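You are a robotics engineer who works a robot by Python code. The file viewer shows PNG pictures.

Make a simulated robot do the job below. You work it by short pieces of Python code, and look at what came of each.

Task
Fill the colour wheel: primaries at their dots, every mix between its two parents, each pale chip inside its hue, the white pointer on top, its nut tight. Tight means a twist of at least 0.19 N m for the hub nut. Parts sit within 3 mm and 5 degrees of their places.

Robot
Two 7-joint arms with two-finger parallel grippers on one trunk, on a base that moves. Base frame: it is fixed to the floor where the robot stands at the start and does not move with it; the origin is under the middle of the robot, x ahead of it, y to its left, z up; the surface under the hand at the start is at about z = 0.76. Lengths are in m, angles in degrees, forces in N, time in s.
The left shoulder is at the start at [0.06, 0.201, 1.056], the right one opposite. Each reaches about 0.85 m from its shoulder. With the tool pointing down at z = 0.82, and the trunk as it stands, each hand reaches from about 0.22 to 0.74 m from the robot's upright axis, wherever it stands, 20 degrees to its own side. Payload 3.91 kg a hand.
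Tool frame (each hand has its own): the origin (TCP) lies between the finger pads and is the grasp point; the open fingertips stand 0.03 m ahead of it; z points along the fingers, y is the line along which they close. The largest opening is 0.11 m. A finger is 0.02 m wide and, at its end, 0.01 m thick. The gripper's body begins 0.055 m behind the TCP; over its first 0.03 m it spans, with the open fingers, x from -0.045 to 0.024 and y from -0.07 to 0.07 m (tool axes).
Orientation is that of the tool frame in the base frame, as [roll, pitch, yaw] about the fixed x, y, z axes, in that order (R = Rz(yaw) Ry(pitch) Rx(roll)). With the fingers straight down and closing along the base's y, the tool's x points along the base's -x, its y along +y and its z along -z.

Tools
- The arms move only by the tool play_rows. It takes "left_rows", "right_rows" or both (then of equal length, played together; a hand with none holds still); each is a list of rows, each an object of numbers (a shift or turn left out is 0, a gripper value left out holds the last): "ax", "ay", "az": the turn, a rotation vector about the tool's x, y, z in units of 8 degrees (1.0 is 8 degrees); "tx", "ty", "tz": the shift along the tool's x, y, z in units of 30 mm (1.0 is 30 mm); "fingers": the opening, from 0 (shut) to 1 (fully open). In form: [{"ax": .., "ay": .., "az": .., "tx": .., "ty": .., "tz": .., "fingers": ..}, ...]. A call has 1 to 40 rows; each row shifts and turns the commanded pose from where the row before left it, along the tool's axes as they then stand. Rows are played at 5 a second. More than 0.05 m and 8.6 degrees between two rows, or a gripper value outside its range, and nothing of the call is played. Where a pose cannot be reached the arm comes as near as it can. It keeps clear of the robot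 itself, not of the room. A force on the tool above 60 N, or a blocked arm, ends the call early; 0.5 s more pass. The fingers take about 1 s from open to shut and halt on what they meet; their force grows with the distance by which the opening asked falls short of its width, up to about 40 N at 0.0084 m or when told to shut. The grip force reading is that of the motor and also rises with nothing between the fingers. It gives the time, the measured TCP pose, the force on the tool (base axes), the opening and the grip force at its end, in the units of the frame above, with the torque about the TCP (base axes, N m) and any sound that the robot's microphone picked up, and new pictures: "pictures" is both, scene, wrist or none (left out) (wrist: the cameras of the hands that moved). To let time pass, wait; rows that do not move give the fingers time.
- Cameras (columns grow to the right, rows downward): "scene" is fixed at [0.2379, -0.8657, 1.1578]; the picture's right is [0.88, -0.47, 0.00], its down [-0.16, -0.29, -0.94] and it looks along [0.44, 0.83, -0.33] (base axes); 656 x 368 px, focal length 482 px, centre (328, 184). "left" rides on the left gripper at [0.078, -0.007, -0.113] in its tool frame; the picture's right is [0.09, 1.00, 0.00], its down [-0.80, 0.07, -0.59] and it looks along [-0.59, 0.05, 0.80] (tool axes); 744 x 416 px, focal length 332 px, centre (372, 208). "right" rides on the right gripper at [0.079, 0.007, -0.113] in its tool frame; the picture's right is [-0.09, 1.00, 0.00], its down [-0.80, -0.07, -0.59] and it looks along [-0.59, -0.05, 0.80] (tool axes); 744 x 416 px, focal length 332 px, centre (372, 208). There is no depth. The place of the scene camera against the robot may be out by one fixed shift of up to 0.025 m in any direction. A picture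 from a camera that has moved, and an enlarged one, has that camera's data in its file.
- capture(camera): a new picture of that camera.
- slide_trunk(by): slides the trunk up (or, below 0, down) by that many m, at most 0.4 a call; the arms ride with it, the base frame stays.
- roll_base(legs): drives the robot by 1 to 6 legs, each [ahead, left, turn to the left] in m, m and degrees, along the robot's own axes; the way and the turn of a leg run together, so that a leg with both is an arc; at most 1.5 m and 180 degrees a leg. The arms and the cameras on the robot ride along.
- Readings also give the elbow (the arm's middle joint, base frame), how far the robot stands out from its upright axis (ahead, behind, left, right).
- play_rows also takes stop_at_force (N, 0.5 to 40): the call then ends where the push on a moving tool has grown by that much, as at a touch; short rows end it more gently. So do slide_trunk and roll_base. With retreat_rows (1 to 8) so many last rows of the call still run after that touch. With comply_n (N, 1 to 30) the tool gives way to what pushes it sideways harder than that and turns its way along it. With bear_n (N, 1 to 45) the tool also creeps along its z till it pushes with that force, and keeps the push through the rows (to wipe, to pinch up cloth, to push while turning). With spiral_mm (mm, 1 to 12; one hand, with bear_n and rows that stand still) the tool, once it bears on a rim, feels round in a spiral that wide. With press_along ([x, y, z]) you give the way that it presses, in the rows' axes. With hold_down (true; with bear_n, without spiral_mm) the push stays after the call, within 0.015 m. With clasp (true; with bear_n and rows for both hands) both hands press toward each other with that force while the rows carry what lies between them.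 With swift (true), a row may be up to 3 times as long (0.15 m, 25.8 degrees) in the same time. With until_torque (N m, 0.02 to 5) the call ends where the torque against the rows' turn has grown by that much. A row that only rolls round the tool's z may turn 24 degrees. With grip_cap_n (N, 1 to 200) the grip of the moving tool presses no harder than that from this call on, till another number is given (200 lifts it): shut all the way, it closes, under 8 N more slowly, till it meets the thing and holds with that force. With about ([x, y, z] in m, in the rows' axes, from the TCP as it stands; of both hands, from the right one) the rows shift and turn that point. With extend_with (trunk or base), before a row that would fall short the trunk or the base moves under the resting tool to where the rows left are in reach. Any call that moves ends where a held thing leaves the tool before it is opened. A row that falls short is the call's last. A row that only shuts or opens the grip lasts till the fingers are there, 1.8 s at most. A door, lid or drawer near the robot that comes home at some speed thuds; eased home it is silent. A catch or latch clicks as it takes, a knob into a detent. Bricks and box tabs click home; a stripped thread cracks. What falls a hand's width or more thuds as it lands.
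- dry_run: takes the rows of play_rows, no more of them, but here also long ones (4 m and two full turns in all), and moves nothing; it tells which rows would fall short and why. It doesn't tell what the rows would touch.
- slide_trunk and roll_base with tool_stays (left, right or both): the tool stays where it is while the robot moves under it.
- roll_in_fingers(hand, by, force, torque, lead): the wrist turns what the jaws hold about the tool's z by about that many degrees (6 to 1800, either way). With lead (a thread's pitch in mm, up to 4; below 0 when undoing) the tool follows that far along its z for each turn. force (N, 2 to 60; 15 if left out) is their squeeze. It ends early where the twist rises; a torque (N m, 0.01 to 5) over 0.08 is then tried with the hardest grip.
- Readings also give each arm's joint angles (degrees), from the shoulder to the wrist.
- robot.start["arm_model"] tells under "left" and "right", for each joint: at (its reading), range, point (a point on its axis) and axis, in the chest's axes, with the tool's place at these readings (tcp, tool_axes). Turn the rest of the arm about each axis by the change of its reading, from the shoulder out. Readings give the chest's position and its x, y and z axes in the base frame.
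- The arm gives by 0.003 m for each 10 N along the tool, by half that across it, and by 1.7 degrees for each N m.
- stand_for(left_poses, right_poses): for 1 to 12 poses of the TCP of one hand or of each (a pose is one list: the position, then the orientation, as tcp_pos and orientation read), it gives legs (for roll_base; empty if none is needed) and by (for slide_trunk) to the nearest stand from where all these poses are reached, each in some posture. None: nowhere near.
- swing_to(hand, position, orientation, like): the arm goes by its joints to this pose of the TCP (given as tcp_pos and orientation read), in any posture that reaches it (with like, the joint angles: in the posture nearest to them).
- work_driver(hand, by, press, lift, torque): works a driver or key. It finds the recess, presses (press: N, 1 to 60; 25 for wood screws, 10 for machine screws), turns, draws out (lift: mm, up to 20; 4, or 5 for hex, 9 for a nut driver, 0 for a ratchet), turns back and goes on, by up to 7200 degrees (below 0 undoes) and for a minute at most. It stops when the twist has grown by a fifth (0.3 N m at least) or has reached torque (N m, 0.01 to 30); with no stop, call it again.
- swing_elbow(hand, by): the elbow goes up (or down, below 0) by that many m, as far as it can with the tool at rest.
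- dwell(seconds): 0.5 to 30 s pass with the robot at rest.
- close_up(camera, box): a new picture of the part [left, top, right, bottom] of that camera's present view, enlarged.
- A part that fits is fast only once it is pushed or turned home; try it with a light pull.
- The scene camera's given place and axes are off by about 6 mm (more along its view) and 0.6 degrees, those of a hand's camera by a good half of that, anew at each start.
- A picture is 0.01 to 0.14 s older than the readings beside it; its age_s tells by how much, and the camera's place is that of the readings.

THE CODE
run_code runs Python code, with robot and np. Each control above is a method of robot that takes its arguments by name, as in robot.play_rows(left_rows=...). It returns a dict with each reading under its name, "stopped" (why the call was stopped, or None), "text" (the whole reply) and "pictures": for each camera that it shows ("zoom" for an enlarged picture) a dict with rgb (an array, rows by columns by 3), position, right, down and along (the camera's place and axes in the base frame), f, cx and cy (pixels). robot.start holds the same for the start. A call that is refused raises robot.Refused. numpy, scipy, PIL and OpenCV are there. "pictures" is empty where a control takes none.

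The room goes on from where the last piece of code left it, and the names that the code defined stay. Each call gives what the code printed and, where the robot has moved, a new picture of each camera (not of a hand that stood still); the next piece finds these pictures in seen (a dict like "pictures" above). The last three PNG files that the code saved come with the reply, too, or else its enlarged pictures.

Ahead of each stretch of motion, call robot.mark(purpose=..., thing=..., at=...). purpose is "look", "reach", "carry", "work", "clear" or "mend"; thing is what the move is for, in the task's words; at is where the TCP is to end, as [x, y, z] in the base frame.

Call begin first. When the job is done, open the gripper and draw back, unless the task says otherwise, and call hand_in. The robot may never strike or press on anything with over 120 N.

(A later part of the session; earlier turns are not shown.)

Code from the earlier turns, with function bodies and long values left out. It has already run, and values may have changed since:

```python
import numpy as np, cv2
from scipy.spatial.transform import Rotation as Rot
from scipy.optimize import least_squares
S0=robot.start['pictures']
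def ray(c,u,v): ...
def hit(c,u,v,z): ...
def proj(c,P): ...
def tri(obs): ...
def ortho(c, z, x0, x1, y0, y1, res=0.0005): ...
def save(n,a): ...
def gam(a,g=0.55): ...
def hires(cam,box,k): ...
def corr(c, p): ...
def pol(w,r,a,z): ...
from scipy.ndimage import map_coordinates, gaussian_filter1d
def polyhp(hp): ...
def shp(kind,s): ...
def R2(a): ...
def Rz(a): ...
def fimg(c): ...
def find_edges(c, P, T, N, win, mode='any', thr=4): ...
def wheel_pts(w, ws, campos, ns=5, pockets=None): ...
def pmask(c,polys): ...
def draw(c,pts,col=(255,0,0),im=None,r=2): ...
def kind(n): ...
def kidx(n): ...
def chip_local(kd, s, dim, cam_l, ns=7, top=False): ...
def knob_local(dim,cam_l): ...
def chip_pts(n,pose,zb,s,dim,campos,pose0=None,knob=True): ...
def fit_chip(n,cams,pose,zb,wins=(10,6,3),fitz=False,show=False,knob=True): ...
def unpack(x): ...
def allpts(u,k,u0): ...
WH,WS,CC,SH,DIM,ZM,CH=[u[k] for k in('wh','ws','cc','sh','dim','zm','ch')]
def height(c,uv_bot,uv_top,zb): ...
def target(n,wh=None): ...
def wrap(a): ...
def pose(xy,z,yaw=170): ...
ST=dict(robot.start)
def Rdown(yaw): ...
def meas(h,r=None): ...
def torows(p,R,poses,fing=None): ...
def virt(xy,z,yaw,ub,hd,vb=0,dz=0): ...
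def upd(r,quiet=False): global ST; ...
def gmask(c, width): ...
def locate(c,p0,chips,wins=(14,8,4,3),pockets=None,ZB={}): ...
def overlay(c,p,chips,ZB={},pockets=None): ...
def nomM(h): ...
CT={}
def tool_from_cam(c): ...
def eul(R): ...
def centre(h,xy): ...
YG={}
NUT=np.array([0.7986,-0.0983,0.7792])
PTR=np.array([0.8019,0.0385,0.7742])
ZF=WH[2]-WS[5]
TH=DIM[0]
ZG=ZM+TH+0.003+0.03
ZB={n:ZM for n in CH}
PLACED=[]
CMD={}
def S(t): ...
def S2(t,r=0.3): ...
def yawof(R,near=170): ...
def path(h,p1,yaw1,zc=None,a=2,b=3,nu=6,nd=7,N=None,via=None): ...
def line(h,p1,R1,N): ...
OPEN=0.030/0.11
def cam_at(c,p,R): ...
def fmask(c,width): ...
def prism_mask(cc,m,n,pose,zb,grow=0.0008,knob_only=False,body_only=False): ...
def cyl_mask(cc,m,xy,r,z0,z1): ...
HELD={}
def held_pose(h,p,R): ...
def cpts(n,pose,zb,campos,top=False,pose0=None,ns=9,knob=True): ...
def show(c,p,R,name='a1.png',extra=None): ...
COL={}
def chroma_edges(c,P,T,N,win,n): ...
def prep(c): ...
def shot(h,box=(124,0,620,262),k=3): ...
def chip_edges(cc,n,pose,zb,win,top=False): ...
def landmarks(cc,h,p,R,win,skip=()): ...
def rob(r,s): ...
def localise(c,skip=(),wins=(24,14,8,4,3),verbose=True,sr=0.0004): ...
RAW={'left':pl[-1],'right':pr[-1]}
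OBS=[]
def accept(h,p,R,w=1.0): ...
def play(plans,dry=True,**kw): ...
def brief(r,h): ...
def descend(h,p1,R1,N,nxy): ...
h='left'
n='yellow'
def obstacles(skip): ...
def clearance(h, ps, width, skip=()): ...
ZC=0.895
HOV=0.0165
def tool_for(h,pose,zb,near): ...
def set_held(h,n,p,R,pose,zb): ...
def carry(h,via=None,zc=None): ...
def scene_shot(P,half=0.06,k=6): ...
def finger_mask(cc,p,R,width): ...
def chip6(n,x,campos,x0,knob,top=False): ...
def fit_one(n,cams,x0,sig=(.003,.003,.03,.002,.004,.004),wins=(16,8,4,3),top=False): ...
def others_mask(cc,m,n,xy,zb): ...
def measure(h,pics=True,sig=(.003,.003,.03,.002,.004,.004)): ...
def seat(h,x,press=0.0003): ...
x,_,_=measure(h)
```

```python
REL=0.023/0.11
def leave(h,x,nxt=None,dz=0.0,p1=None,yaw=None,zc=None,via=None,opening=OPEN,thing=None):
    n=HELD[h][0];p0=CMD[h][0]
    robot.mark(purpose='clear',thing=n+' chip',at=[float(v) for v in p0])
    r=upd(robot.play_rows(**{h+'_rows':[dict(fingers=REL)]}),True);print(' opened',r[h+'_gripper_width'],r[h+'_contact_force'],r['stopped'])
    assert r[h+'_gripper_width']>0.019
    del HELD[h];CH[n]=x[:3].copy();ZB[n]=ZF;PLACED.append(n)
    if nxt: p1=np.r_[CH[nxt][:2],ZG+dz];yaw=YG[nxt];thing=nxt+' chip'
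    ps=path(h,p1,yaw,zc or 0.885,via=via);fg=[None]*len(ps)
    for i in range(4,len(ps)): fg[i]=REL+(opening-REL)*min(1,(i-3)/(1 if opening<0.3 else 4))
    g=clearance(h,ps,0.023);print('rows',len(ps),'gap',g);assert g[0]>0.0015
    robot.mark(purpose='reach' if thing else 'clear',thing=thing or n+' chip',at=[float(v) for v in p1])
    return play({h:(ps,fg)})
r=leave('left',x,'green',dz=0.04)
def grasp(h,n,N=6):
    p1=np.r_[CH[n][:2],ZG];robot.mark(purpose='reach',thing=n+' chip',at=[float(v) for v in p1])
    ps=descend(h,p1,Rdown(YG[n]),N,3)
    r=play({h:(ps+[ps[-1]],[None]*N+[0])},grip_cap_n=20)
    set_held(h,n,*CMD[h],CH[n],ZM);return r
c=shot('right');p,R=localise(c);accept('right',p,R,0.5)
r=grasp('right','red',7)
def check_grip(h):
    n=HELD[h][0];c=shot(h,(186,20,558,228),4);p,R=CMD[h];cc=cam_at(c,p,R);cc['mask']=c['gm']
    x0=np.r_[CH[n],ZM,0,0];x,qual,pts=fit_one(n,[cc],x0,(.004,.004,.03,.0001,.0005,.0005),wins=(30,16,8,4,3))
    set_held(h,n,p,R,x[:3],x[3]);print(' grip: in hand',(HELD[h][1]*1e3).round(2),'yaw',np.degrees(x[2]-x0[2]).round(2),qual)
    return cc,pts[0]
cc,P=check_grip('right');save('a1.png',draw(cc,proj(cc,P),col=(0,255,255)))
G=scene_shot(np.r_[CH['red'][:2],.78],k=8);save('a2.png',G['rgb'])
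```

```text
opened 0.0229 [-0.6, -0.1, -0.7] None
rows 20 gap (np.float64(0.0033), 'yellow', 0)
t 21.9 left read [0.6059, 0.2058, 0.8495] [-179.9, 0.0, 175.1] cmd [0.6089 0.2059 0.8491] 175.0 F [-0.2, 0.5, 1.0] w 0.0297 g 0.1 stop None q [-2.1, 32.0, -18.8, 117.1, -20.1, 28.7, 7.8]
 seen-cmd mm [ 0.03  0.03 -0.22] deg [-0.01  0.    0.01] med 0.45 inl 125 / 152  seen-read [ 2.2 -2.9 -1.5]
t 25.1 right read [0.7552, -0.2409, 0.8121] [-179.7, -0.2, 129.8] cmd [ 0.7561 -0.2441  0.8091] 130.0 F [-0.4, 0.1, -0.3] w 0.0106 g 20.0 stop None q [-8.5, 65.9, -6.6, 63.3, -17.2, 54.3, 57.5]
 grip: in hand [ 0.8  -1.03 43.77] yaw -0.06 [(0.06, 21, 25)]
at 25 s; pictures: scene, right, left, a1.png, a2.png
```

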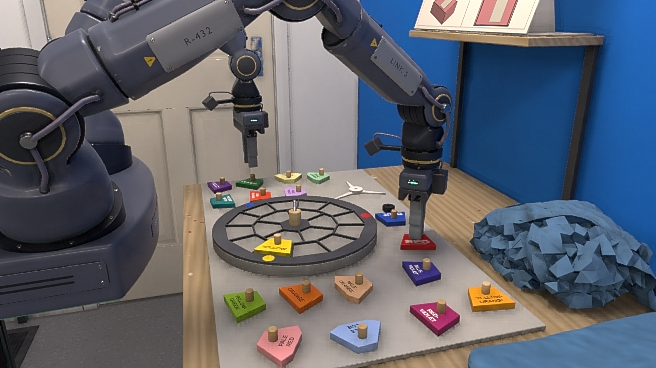

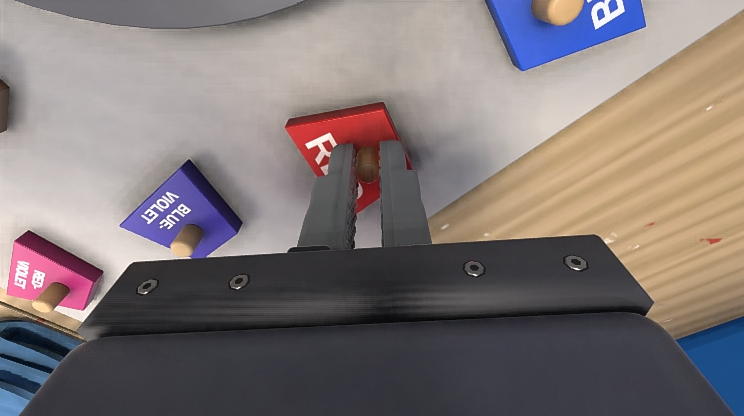

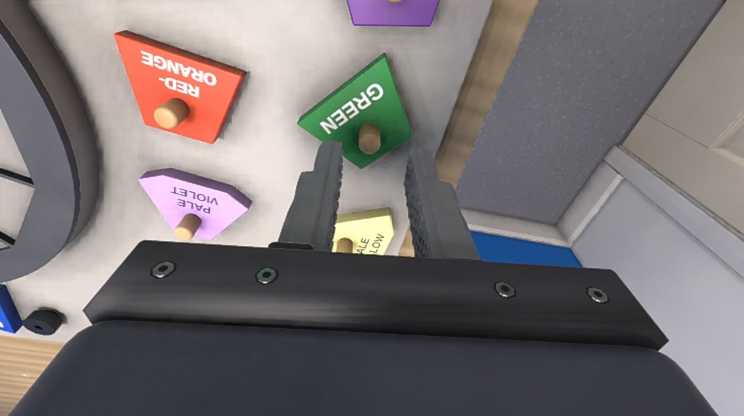

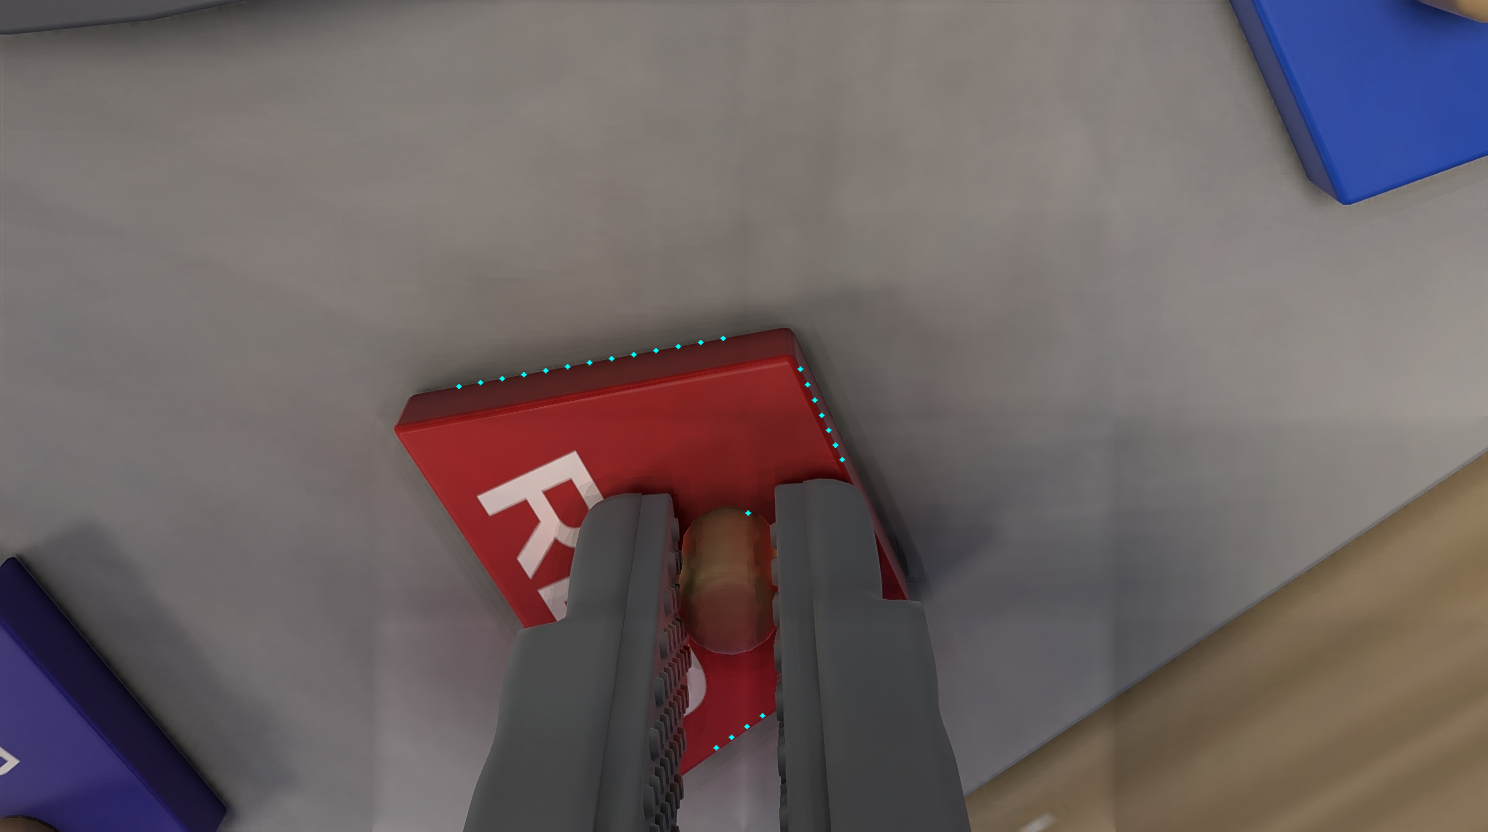

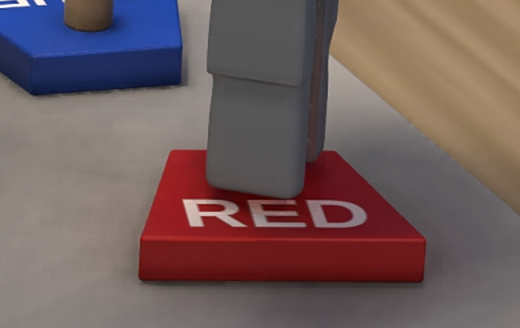

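```python
def profiles(c,P,T,N,win,n,sil):
    uv=proj(c,P);t=proj(c,P+T*1e-4)-uv;t/=np.linalg.norm(t,axis=1)[:,None]
    nn=np.stack([-t[:,1],t[:,0]],1);sg=np.sign(((proj(c,P+N*1e-4)-uv)*nn).sum(1));sg[sg==0]=1;nn*=sg[:,None]
    s=np.arange(-win,win+.01,.5);pr=0;H,W=c['fl'].shape[:2]
    for a in(-2,0,2):
        q=(uv[:,None]+s[None,:,None]*nn[:,None]+a*t[:,None]-.5).astype(np.float32)
        pr=pr+cv2.remap(c['fl'],q[...,0],q[...,1],cv2.INTER_LINEAR)/3
    g=np.linalg.norm(gaussian_filter1d(pr,2,axis=1,order=1),axis=2)*2;g=g/(g+8)
    ch=pr/(pr.sum(2,keepdims=True)+25);ch=(ch-ch.mean(2,keepdims=True))@COL[n]
    gc=-gaussian_filter1d(ch,3,axis=1,order=1)*2;gc=np.clip(gc,0,None);gc=gc/(gc+0.004)
    sc=np.where(sil[:,None],.6*g+.6*gc,.45*g)
    qi=uv[:,None]+s[None,:,None]*nn[:,None];inside=(qi[...,0]>2)&(qi[...,0]<W-2)&(qi[...,1]>2)&(qi[...,1]<H-2)
    mk=c['mask'][np.clip(qi[...,1],0,H-1).astype(int),np.clip(qi[...,0],0,W-1).astype(int)]>0
    sc=np.where(mk|~inside,0.25,sc)
    return uv,nn,s,sc
def coarse(n,cams,x0,rng=(.003,.003,np.radians(2.5),.002),top=False):
    grids=[np.linspace(-r,r,m) if r>0 else np.zeros(1) for r,m in zip(rng,(25,25,11,11))]
    D=np.stack(np.meshgrid(*grids,indexing='ij'),-1).reshape(-1,4).astype(np.float32);tot=np.zeros(len(D))
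    for cc in cams:
        def pts(x):
            cam_l=Rz(x0[2]).T@(cc['position']-[x0[0],x0[1],x0[3]])
            P,T,N=chip_local(kind(n),SH[kind(n)],DIM,cam_l,9);face=P[:,2]==0
            P2=P[face]+[0,0,TH-.0003]-N[face]*.0002
            sil=np.r_[np.ones(len(P),bool),np.zeros(len(P2),bool)];keep=np.r_[~face if top else np.ones(len(P),bool),np.ones(len(P2),bool)]
            R=Rz(x[2]);return [a[keep] for a in(np.vstack([P,P2])@R.T+[x[0],x[1],x[3]],np.vstack([T,T[face]])@R.T,np.vstack([N,N[face]])@R.T,sil)]
        P,T,N,sil=pts(x0[:4]);uv,nn,s,sc=profiles(cc,P,T,N,70,n,sil)
        J=np.stack([((proj(cc,pts(x0[:4]+e*1e-4)[0])-uv)*nn).sum(1)/1e-4 for e in np.eye(4)],1).astype(np.float32)
        idx=np.clip(np.rint((D@J.T-s[0])*2).astype(int),0,len(s)-1)
        tot+=sc[np.arange(len(P))[None],idx].sum(1)
    tot-=((D/np.maximum(rng,1e-9))**2).sum(1)*0.7
    x=np.array(x0,float);x[:4]+=D[tot.argmax()];return x
def fit_one(n,cams,x0,sig=(.003,.003,.03,.002,.004,.004),wins=(4,3,2.5),top=False,rng=(.003,.003,np.radians(2.5),.002)):
    x0=np.array(x0,float);x=coarse(n,cams,x0,rng,top)
    for win in wins:
        xa=x.copy();M=[]
        for cc in cams:
            P,T,N=chip6(n,x,cc['position'],xa,True,top);M.append(find_edges(cc,P,T,N,win,'any',4))
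        err=lambda x:[((proj(cc,chip6(n,x,cc['position'],xa,True,top)[0])-q)*nn).sum(1)[ok] for cc,(q,nn,ok) in zip(cams,M)]
        x=least_squares(lambda x:np.r_[rob(np.concatenate(err(x)),1.2),(x-x0)/sig],x,x_scale=[1e-3,1e-3,.02,1e-3,.01,.01]).x
    E=err(x)
    return x,[(round(float(np.median(np.abs(e))),2) if len(e) else None,int((np.abs(e)<1.2).sum()),len(e)) for e in E],[chip6(n,x,cc['position'],xa,True,top)[0] for cc,m in zip(cams,M)]
def check_grip(h):
    n=HELD[h][0];c=shot(h,(248,40,496,230),3);p,R=CMD[h];cc=cam_at(c,p,R);cc['mask']=c['gm']
    x0=np.r_[CH[n],ZM,0,0];x,qual,pts=fit_one(n,[cc],x0,(.004,.004,.03,.0001,.0005,.0005),rng=(.004,.004,np.radians(3),0))
    set_held(h,n,p,R,x[:3],x[3]);print(' grip: in hand',(HELD[h][1]*1e3).round(2),'yaw',np.degrees(x[2]-x0[2]).round(2),qual)
    return cc,pts[0]
cc,P=check_grip('right');save('a3.png',draw(cc,proj(cc,P),col=(0,255,255),r=1))
assert abs(HELD['right'][1][1])<0.0012
r=carry('right');x,_,_=measure('right')
```

```text
grip: in hand [8.800e-01 4.000e-02 4.376e+01] yaw -0.18 [(0.2, 31, 33)]
rows 24 gap (np.float64(0.0121), 'wheel', 23)
t 30.1 right read [0.6715, -0.1275, 0.8485] [179.7, -0.1, -123.1] cmd [ 0.6728 -0.1318  0.846 ] 237.2 F [0.0, -0.7, -0.3] w 0.0106 g 19.9 stop None q [-9.9, 57.2, 13.9, 85.6, -40.0, 52.5, -18.5]
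 seen-cmd mm [0.54 3.   0.49] deg [ 0.04  0.17 -0.25] med 0.16 inl 238 / 242  seen-read [ 1.9 -1.3 -2. ]
 chip vs expected mm [-0.19 -0.22  0.66] yaw -0.05 tilt [0.   0.24] [(0.34, 33, 33), (0.27, 41, 42)]
 chip vs pocket mm [0.22 2.82] yaw -0.3 height over floor 17.65
 in hand [ 1.16  0.08 43.1 ]
at 30 s; pictures: scene, right, a3.png, a1.png, a2.png
```

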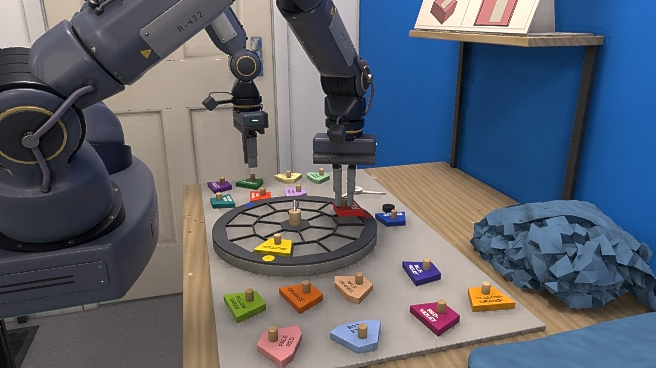

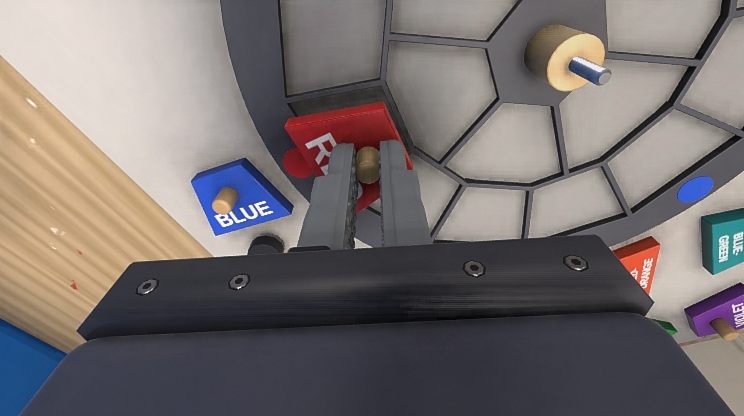

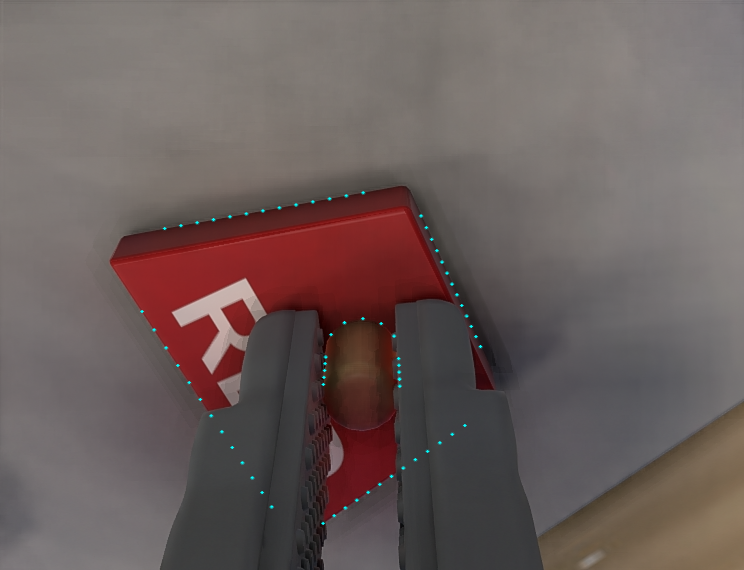

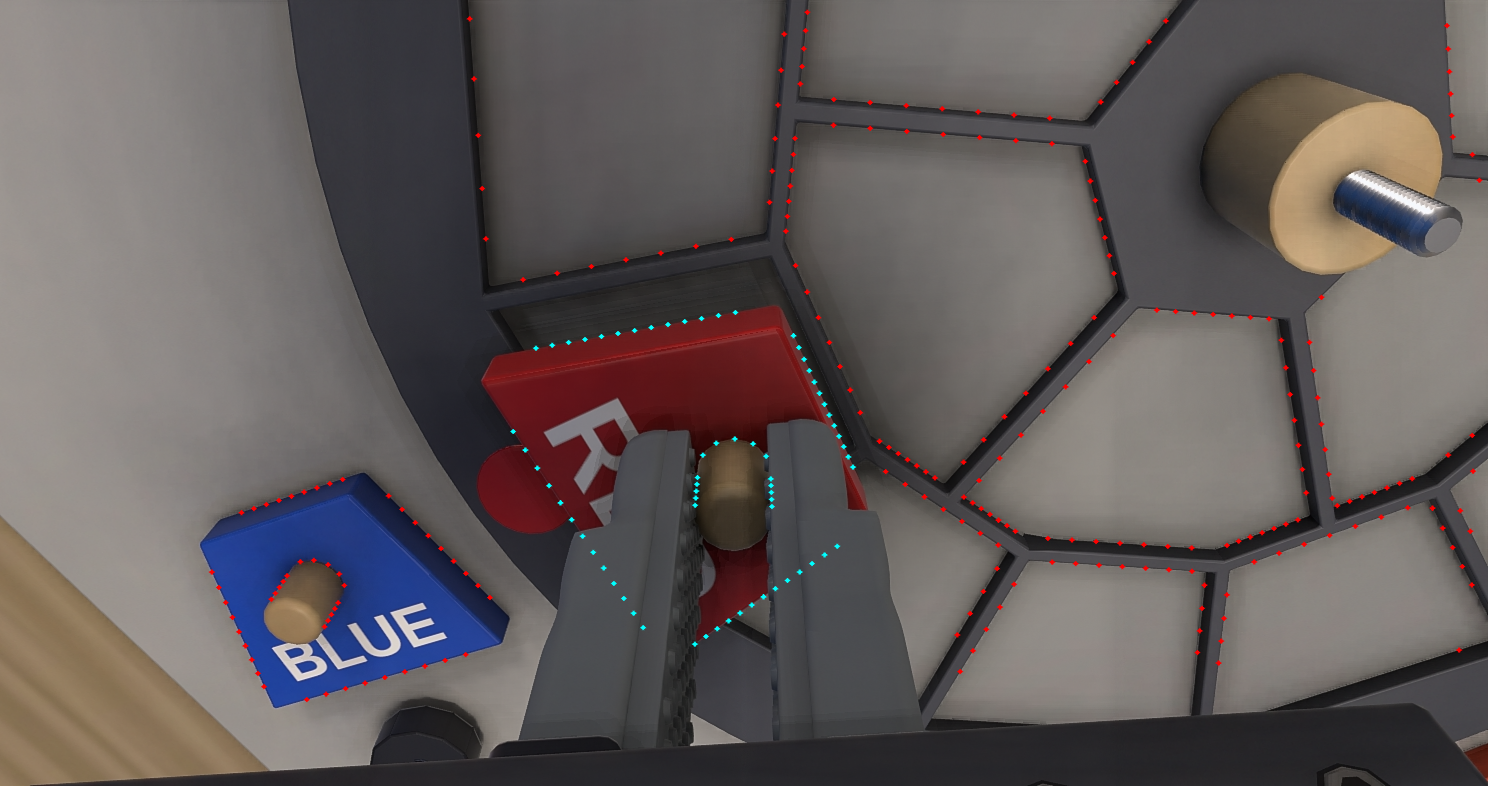

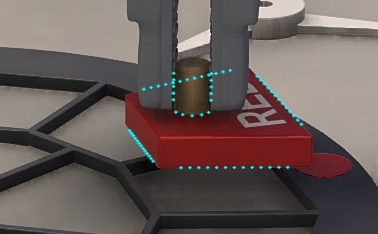

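```python
r=seat('right',x);x,_,_=measure('right')
def fitmap(verbose=True):
    def res(z):
        out=[]
        for h,(rp,rR),(sp,sR),rd,w in OBS:
            i=0 if h=='left' else 1
            pr=WHC+z[0]*Rz(z[1])@(rp-WHC)+z[2+3*i:5+3*i]+rR@[z[8+2*i],z[9+2*i],0]
            out+=list((sp-pr)*w*1e3)
        return np.r_[out,z[8:]*200]
    s=least_squares(res,np.r_[1,np.zeros(11)],x_scale=1e-3)
    if verbose: print('scale',s.x[0].round(4),'yaw',np.degrees(s.x[1]).round(2),'tool offs',(s.x[8:]*1e3).round(2));print([(o[0][0],*e.round(1).tolist()) for o,e in zip(OBS,s.fun[:-4].reshape(-1,3))])
    return s.x
WHC=np.array([WH[0],WH[1],0.85]);z=fitmap()
```

```text
t 31.5 right read [0.6731, -0.1323, 0.8319] [179.7, -0.3, -122.8] cmd [ 0.6731 -0.1316  0.8285] 237.2 F [-4.1, -0.9, 3.2] w 0.0106 g 20.5 stop None q [-9.3, 59.0, 13.2, 85.5, -40.8, 50.8, -19.0]
 seen-cmd mm [ 0.15 -0.93  1.07] deg [0.02 0.13 0.18] med 0.16 inl 203 / 205  seen-read [ 0.2 -0.3 -2.3]
 chip vs expected mm [-0.12  0.19  1.9 ] yaw -0.9 tilt [-0.14  0.11] [(0.63, 19, 24), (0.19, 27, 27)]
 chip vs pocket mm [-0.06 -0.73] yaw -0.72 height over floor 2.67
 in hand [ 1.07  0.29 41.2 ]
scale 1.0074 yaw -0.0 tool offs [ 1.88  1.34 -1.44 -0.33]
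[('r', -0.1, 0.5, 0.3), ('l', -0.9, 0.6, -0.3), ('l', 0.2, -0.2, -1.3), ('r', -0.0, -0.3, -0.6), ('l', 0.4, -0.1, 0.7), ('l', 0.3, -0.4, 0.9), ('r', -0.0, -0.1, -0.4), ('r', 0.0, 0.4, -0.3), ('r', 0.1, -0.5, 0.7)]
at 32 s; pictures: scene, right, a1.png, a2.png
```

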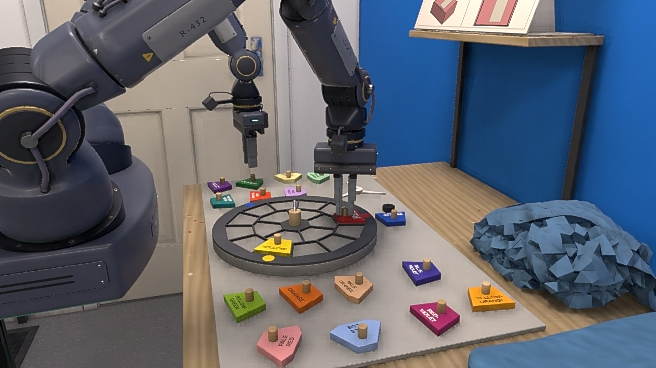

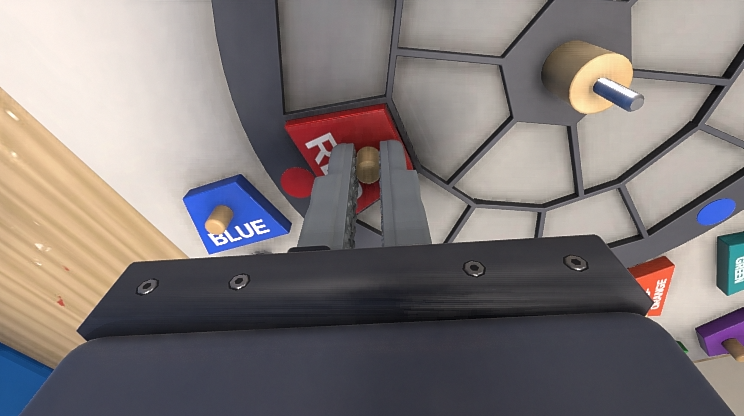

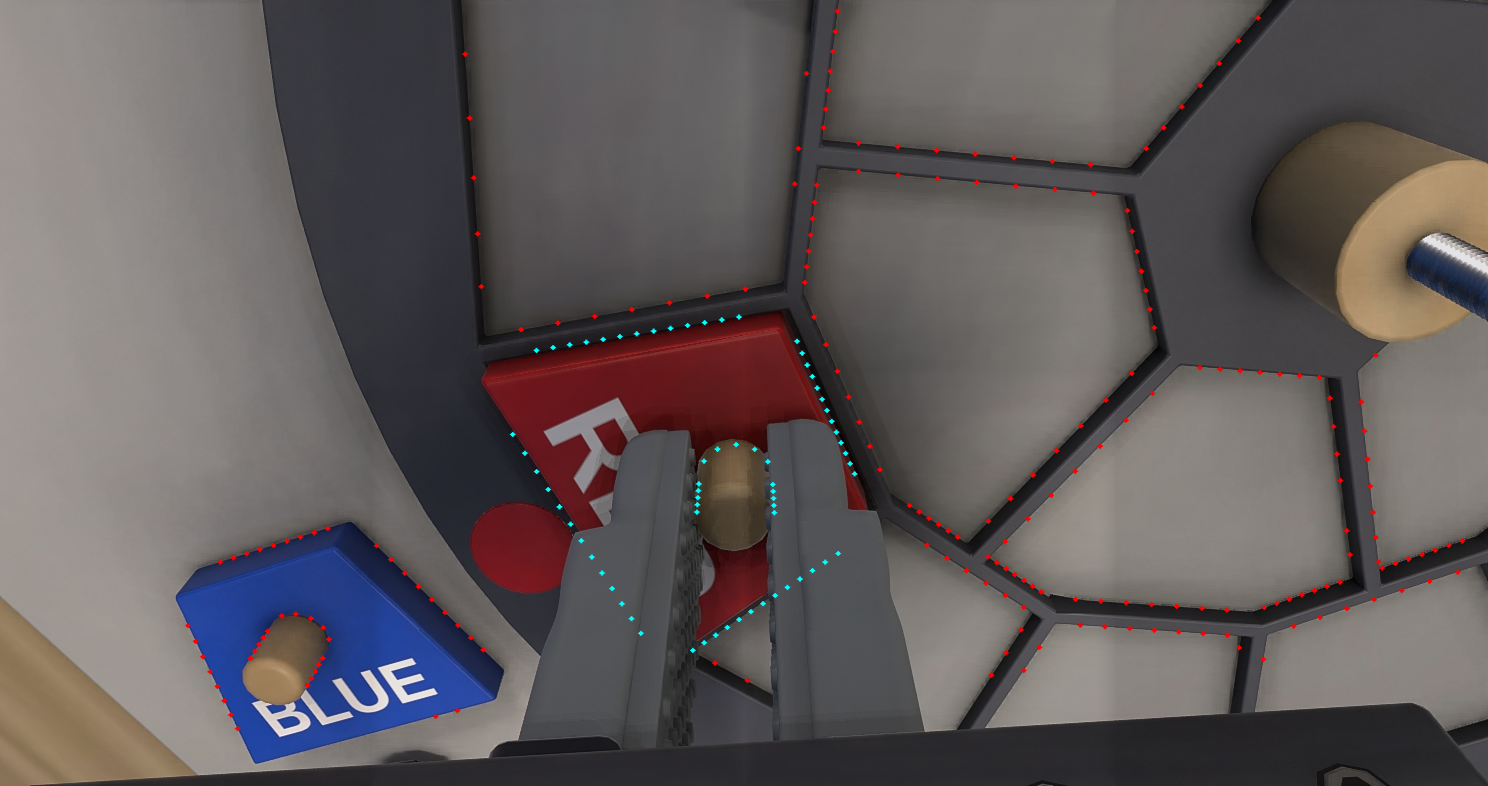

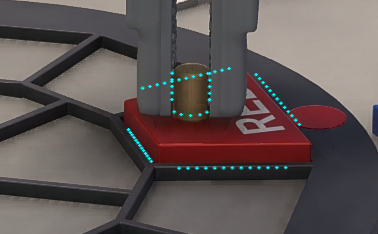

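```python
def seated(h,pics=True):
    n=HELD[h][0];c=shot(h);p,R=localise(c,sr=0.002);accept(h,p,R,0.3)
    q,zb=held_pose(h,p,R);cc=cam_at(c,p,R);cc['mask']=c['gm'].copy();others_mask(cc,cc['mask'],n,q[:2],zb+.002)
    G=scene_shot(np.r_[q[:2],zb+.008],k=8);G['mask']=finger_mask(G,p,R,ST[h+'_gripper_width']);others_mask(G,G['mask'],n,q[:2],zb+.002)
    x0=np.r_[q,zb,0,0];x,qual,pts=fit_one(n,[cc,G],x0,(.0005,.0005,.01,.0005,.004,.004),top=True,rng=(.0006,.0006,np.radians(.5),.001))
    T=target(n)
    print(' seated: by hand pose',((q[:2]-T[:2])*1e3).round(2),round((zb-ZF)*1e3,2),'| by fit',((x[:2]-T[:2])*1e3).round(2),'yaw',wrap(np.degrees(x[2]-T[2])).round(2),'height',round((x[3]-ZF)*1e3,2),'tilt',np.degrees(x[4:]).round(2),qual)
    if pics: show(c,p,R,'a1.png',pts[0]);save('a2.png',draw(G,proj(G,pts[1]),col=(0,255,255),r=1))
    return x
HELD['right']=('red',np.array([1.16,0.08,43.1])*1e-3,HELD['right'][2]+np.radians(0.9))
x=seated('right')
```

```text
seen-cmd mm [0.01 0.   0.01] deg [-0.01  0.01  0.  ] med 0.17 inl 203 / 206  seen-read [ 0.2 -0.3 -2.3]
 seated: by hand pose [ 0.06 -0.92] 0.79 | by fit [ 0.12 -0.84] yaw 0.11 height 0.52 tilt [-0.08  0.27] [(0.19, 13, 13), (0.38, 15, 16)]
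at 32 s; pictures: a1.png, a2.png
```

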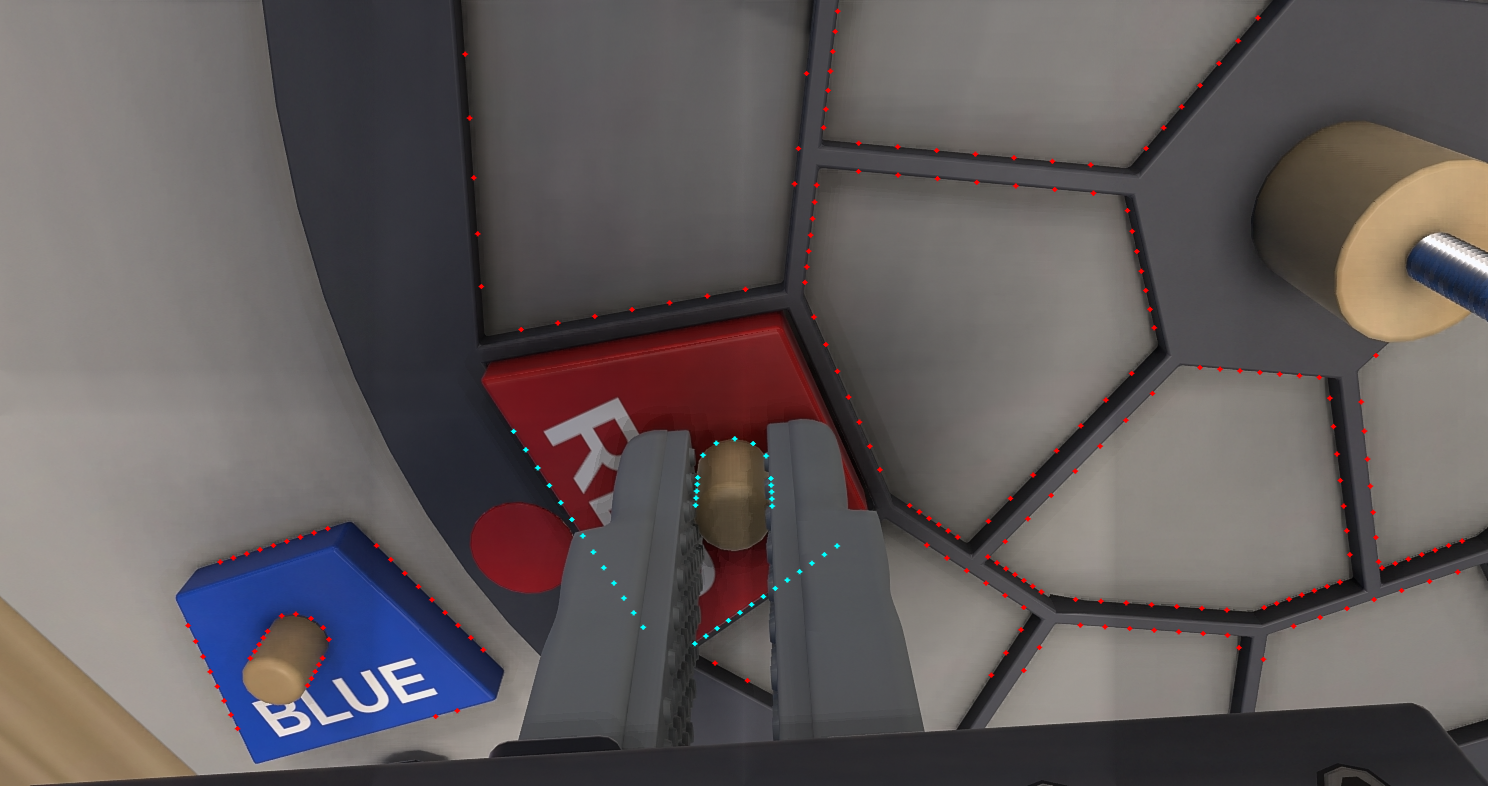

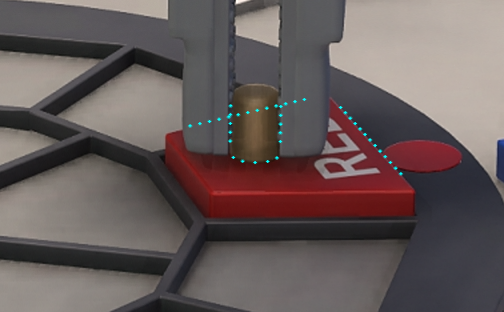

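```python
def set_ct(h,t):
    global OBS
    d=np.array(t)-CT[h][0];CT[h]=(np.array(t),CT[h][1]);p,R=CMD[h];CMD[h]=(p-R@d,R)
    OBS=[(a,raw,(s[0]-s[1]@d,s[1]) if a==h else s,rd,w) for a,raw,s,rd,w in OBS]
    if h in HELD: n,o,dy=HELD[h];HELD[h]=(n,o+d,dy)
set_ct('right',[0.0768,0.0084,-0.1146])
HOV=0.009
def leave(h,x,nxt=None,dz=0.0,p1=None,yaw=None,zc=None,via=None,opening=OPEN,thing=None):
    n=HELD[h][0];p0=CMD[h][0]
    robot.mark(purpose='clear',thing=n+' chip',at=[float(v) for v in p0])
    r=upd(robot.play_rows(**{h+'_rows':[dict(fingers=REL)]}),True);print(' opened',r[h+'_gripper_width'],r[h+'_contact_force'],r['stopped'])
    assert r[h+'_gripper_width']>0.019
    del HELD[h];CH[n]=x[:3].copy();ZB[n]=ZF;PLACED.append(n)
    return go(h,nxt,dz,p1,yaw,zc,via,opening,thing,n)
def go(h,nxt=None,dz=0.0,p1=None,yaw=None,zc=None,via=None,opening=OPEN,thing=None,n=None):
    if nxt: p1=np.r_[CH[nxt][:2],ZG+dz];yaw=YG[nxt];thing=nxt+' chip'
    ps=path(h,p1,yaw,zc or 0.885,via=via);fg=[None]*len(ps)
    for i in range(4,len(ps)): fg[i]=REL+(opening-REL)*min(1,(i-3)/(1 if opening<0.3 else 4))
    g=clearance(h,ps,0.023);print('rows',len(ps),'gap',g);assert g[0]>0.0015
    robot.mark(purpose='reach' if thing else 'clear',thing=thing or n+' chip',at=[float(v) for v in p1])
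    if nxt and dz==0:
        r=play({h:(ps+[ps[-1]],fg+[0])},grip_cap_n=20);assert r['stopped'] is None and 0.009<r[h+'_gripper_width']<0.0125
        set_held(h,nxt,*CMD[h],CH[nxt],ZM);return r
    return play({h:(ps,fg)})
def grip_ok(h):
    cc,P=check_grip(h);save('a3.png',draw(cc,proj(cc,P),col=(0,255,255),r=1))
    assert abs(HELD[h][1][1])<0.001 and abs(HELD[h][1][0])<0.0035
r=leave('right',x,'blue');grip_ok('right')
r=carry('right');x,_,_=measure('right')
```

```text
opened 0.0226 [0.1, -0.5, -0.7] None
rows 17 gap (np.float64(0.003), 'blue', 16)
t 37.7 right read [0.7759, -0.1449, 0.8108] [179.9, 0.2, 170.1] cmd [ 0.7758 -0.15    0.8091] 170.0 F [-0.6, 0.7, -0.2] w 0.0108 g 17.2 stop None q [-13.9, 72.9, 0.8, 55.1, -23.9, 59.0, 28.8]
 grip: in hand [ 1.37  0.36 43.78] yaw -0.11 [(0.05, 21, 22)]
rows 15 gap (np.float64(0.0046), 'wheel', 14)
t 41.0 right read [0.552, -0.0192, 0.8377] [-179.6, 0.1, -153.1] cmd [ 0.5508 -0.0203  0.8385] 207.0 F [0.1, 0.8, -0.5] w 0.0107 g 20.7 stop None q [-32.6, 55.7, 5.7, 103.7, -35.4, 38.7, 31.8]
 seen-cmd mm [ 0.53  1.54 -2.87] deg [-0.33 -0.2  -0.04] med 0.17 inl 174 / 182  seen-read [-0.7  0.5 -2.1]
 chip vs expected mm [-0.52 -0.51  2.11] yaw 0.13 tilt [-0.2  0. ] [(0.23, 27, 30), (0.15, 28, 32)]
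 chip vs pocket mm [0.16 0.78] yaw 0.09 height over floor 8.24
 in hand [ 2.07  0.13 41.68]
at 41 s; pictures: scene, right, a3.png, a1.png, a2.png
```

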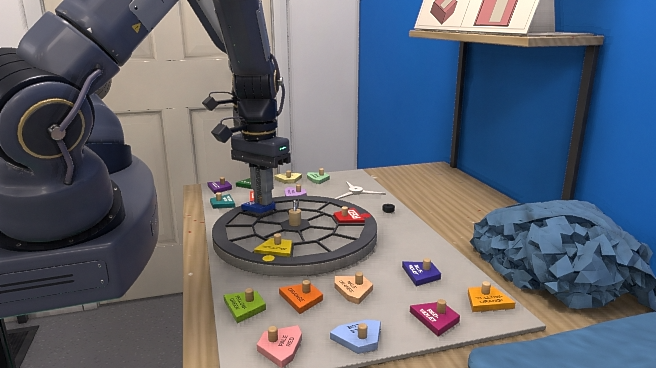

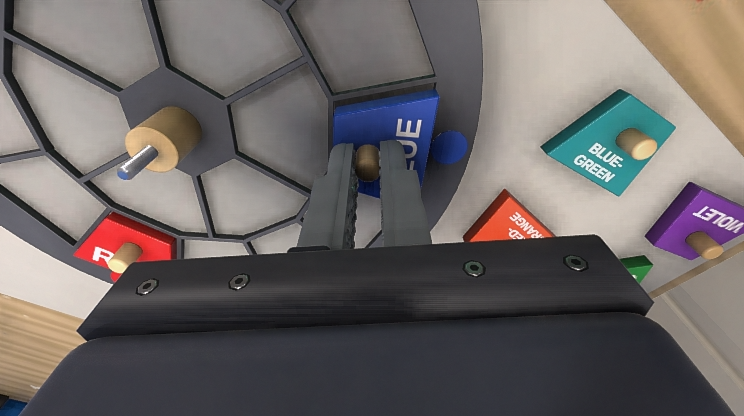

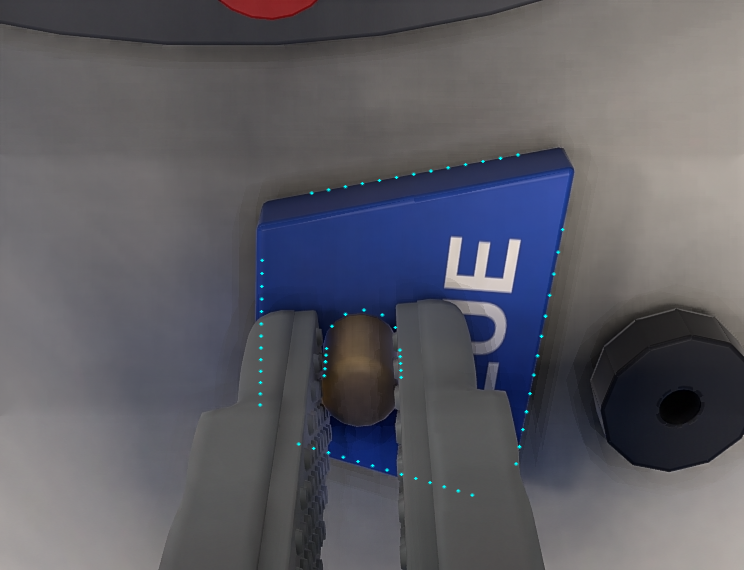

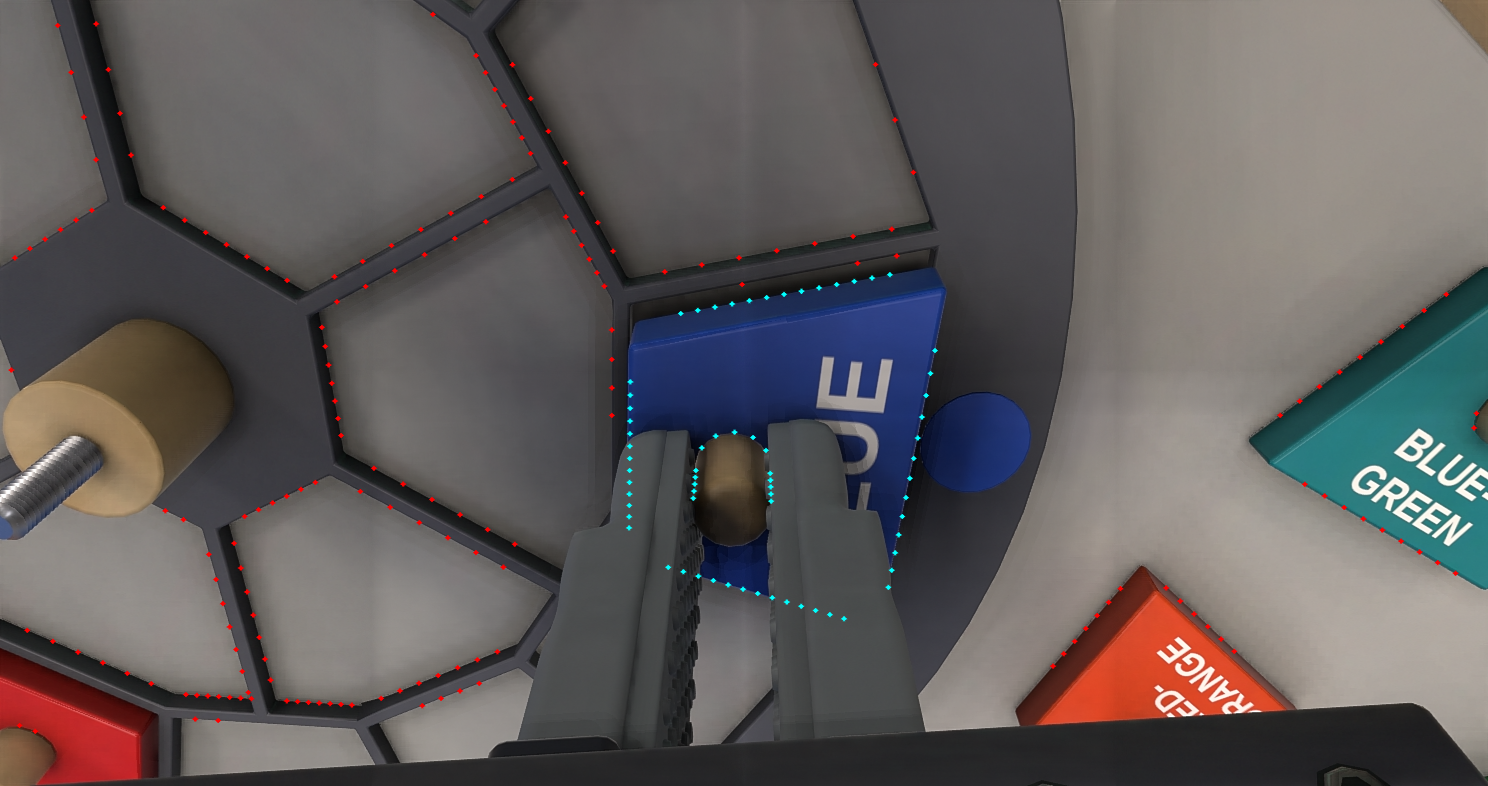

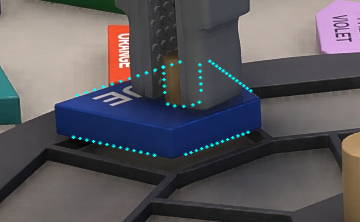

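```python
OBS=[o for i,o in enumerate(OBS) if o[4]>0.4]
print([(o[0],o[2][0].round(3).tolist(),o[4]) for o in OBS])
OBS=[o for o in OBS if abs(o[2][0][2]-0.829)>0.003]
def remap(h,verbose=False):
    z=fitmap(verbose);i=0 if h=='left' else 1;rp,rR=RAW[h]
    new=WHC+z[0]*Rz(z[1])@(rp-WHC)+z[2+3*i:5+3*i]+rR@[z[8+2*i],z[9+2*i],0]
    print(' remap',((new-CMD[h][0])*1e3).round(2));CMD[h]=(new,rR)
def seat(h,x,press=0.0001):
    n=HELD[h][0];T=target(n);p,R=CMD[h];o=np.array([x[0],x[1],x[3]]);da=np.radians(wrap(np.degrees(T[2]-x[2])))
    p1=np.array([T[0],T[1],ZF-press])+Rz(da)@(p-o);ps=[]
    for s,sz in((.8,.05),(1,.25),(1,.65),(1,1)):
        ps.append((np.r_[p[:2]+s*(p1-p)[:2],p[2]+sz*(p1-p)[2]],Rz(s*da)@R))
    robot.mark(purpose='carry',thing=n+' chip',at=[float(v) for v in p1])
    return play({h:(ps,None)},stop_at_force=7)
def seated(h,pics=True):
    n=HELD[h][0];c=shot(h);p,R=localise(c,sr=0.002)
    q,zb=held_pose(h,p,R);cc=cam_at(c,p,R);cc['mask']=c['gm'].copy();others_mask(cc,cc['mask'],n,q[:2],zb+.002)
    G=scene_shot(np.r_[q[:2],zb+.008],k=8);G['mask']=finger_mask(G,p,R,ST[h+'_gripper_width']);others_mask(G,G['mask'],n,q[:2],zb+.002)
    x0=np.r_[q,zb,0,0];x,qual,pts=fit_one(n,[cc,G],x0,(.0005,.0005,.01,.0005,.004,.004),top=True,rng=(.0006,.0006,np.radians(.5),.001))
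    T=target(n)
    print(' seated: by hand pose',((q[:2]-T[:2])*1e3).round(2),round((zb-ZF)*1e3,2),'| by fit',((x[:2]-T[:2])*1e3).round(2),'yaw',wrap(np.degrees(x[2]-T[2])).round(2),'height',round((x[3]-ZF)*1e3,2),'tilt',np.degrees(x[4:]).round(2),qual)
    if pics: save('a2.png',draw(G,proj(G,pts[1]),col=(0,255,255),r=1))
    return x,max(zb,x[3])-ZF
r=seat('right',x);x,hh=seated('right');fitmap()
```

```text
[('right', [0.519, -0.293, 1.065], 1.0), ('left', [0.616, 0.035, 1.056], 1.0), ('left', [0.886, 0.158, 0.842], 1.0), ('right', [0.757, -0.245, 0.882], 1.0), ('left', [0.512, -0.184, 0.848], 1.0), ('left', [0.514, -0.184, 0.829], 1.0), ('right', [0.757, -0.245, 0.882], 0.5), ('right', [0.673, -0.13, 0.846], 1.0), ('right', [0.673, -0.133, 0.83], 1.0), ('right', [0.551, -0.019, 0.836], 1.0)]
t 42.5 right read [0.5514, -0.0184, 0.8311] [-179.6, 0.0, -153.1] cmd [ 0.5511 -0.0195  0.8273] 206.9 F [-1.3, 0.1, 0.4] w 0.0107 g 20.5 stop None q [-32.5, 56.6, 5.3, 103.7, -35.8, 37.5, 32.0]
 seen-cmd mm [ 0.14 -0.15  0.65] deg [ 0.06 -0.    0.13] med 0.18 inl 144 / 148  seen-read [-0.1 -1.3 -3.2]
 seated: by hand pose [ 0.15 -0.12] 0.55 | by fit [0.43 0.11] yaw 0.16 height -0.06 tilt [-0.08  0.03] [(0.15, 14, 15), (0.29, 3, 3)]
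scale 1.0095 yaw -0.1 tool offs [ 1.17  0.52 -0.84 -0.37]
[('r', 0.1, 0.1, 0.5), ('l', -1.0, 0.4, -0.3), ('l', 0.2, -0.1, -0.8), ('r', -0.2, -0.1, -0.0), ('l', 0.8, -0.2, 1.1), ('r', -0.1, -0.0, -0.1), ('r', -0.2, -0.4, 0.3), ('r', 0.4, 0.4, -0.7)]
at 42 s; pictures: scene, right, a2.png
```

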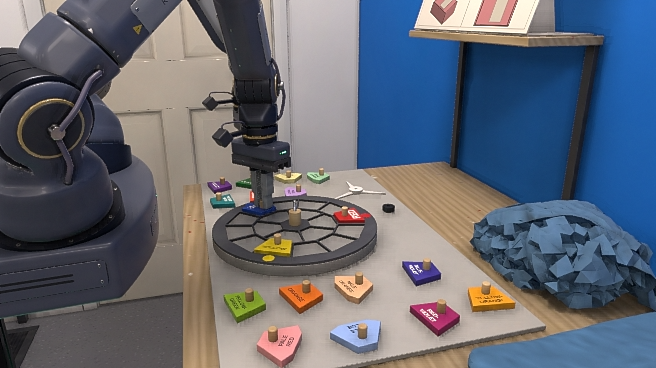

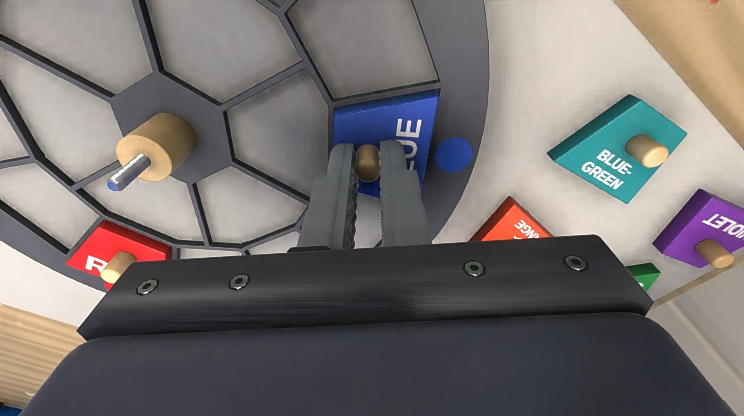

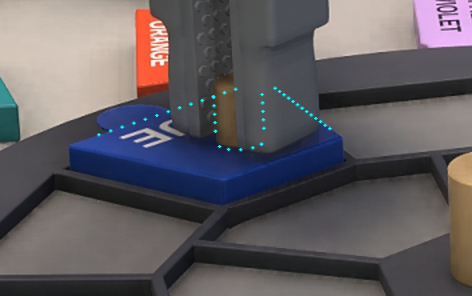

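```python
SC=1.009
remap('right');r=leave('right',x,'orange');grip_ok('right')
r=carry('right');x,_,_=measure('right')
```

```text
remap [-0.37 -0.32  0.71]
 opened 0.0228 [0.4, 0.4, -0.7] None
rows 18 gap (np.float64(0.0026), 'blue', 0)
t 49.0 right read [0.5065, -0.3103, 0.8134] [-179.8, 0.0, 135.0] cmd [ 0.5052 -0.3113  0.8091] 135.0 F [0.2, 0.7, -0.1] w 0.0107 g 17.3 stop None q [-6.0, 38.5, -18.2, 121.6, -26.0, 20.4, 52.4]
 grip: in hand [ 1.93  0.1  43.8 ] yaw -0.06 [(0.1, 32, 33)]
rows 24 gap (np.float64(0.0046), 'wheel', 23)
t 54.3 right read [0.6128, -0.2008, 0.8414] [179.8, -0.2, -122.0] cmd [ 0.6088 -0.2019  0.8385] 237.9 F [-0.1, -0.7, -0.4] w 0.0107 g 17.0 stop None q [-3.9, 47.4, 9.2, 102.2, -41.2, 42.7, -22.8]
 seen-cmd mm [ 2.53 -1.03  0.29] deg [-0.    0.08  0.11] med 0.33 inl 133 / 149  seen-read [-1.5 -2.2 -2.6]
 chip vs expected mm [ 0.21  0.09 -1.4 ] yaw 0.02 tilt [-0.19  0.16] [(0.05, 27, 30), (0.26, 36, 37)]
 chip vs pocket mm [ 2.69 -0.94] yaw 0.13 height over floor 7.89
 in hand [ 1.74e+00 -3.00e-02  4.52e+01]
at 54 s; pictures: scene, right, a3.png, a1.png, a2.png
```

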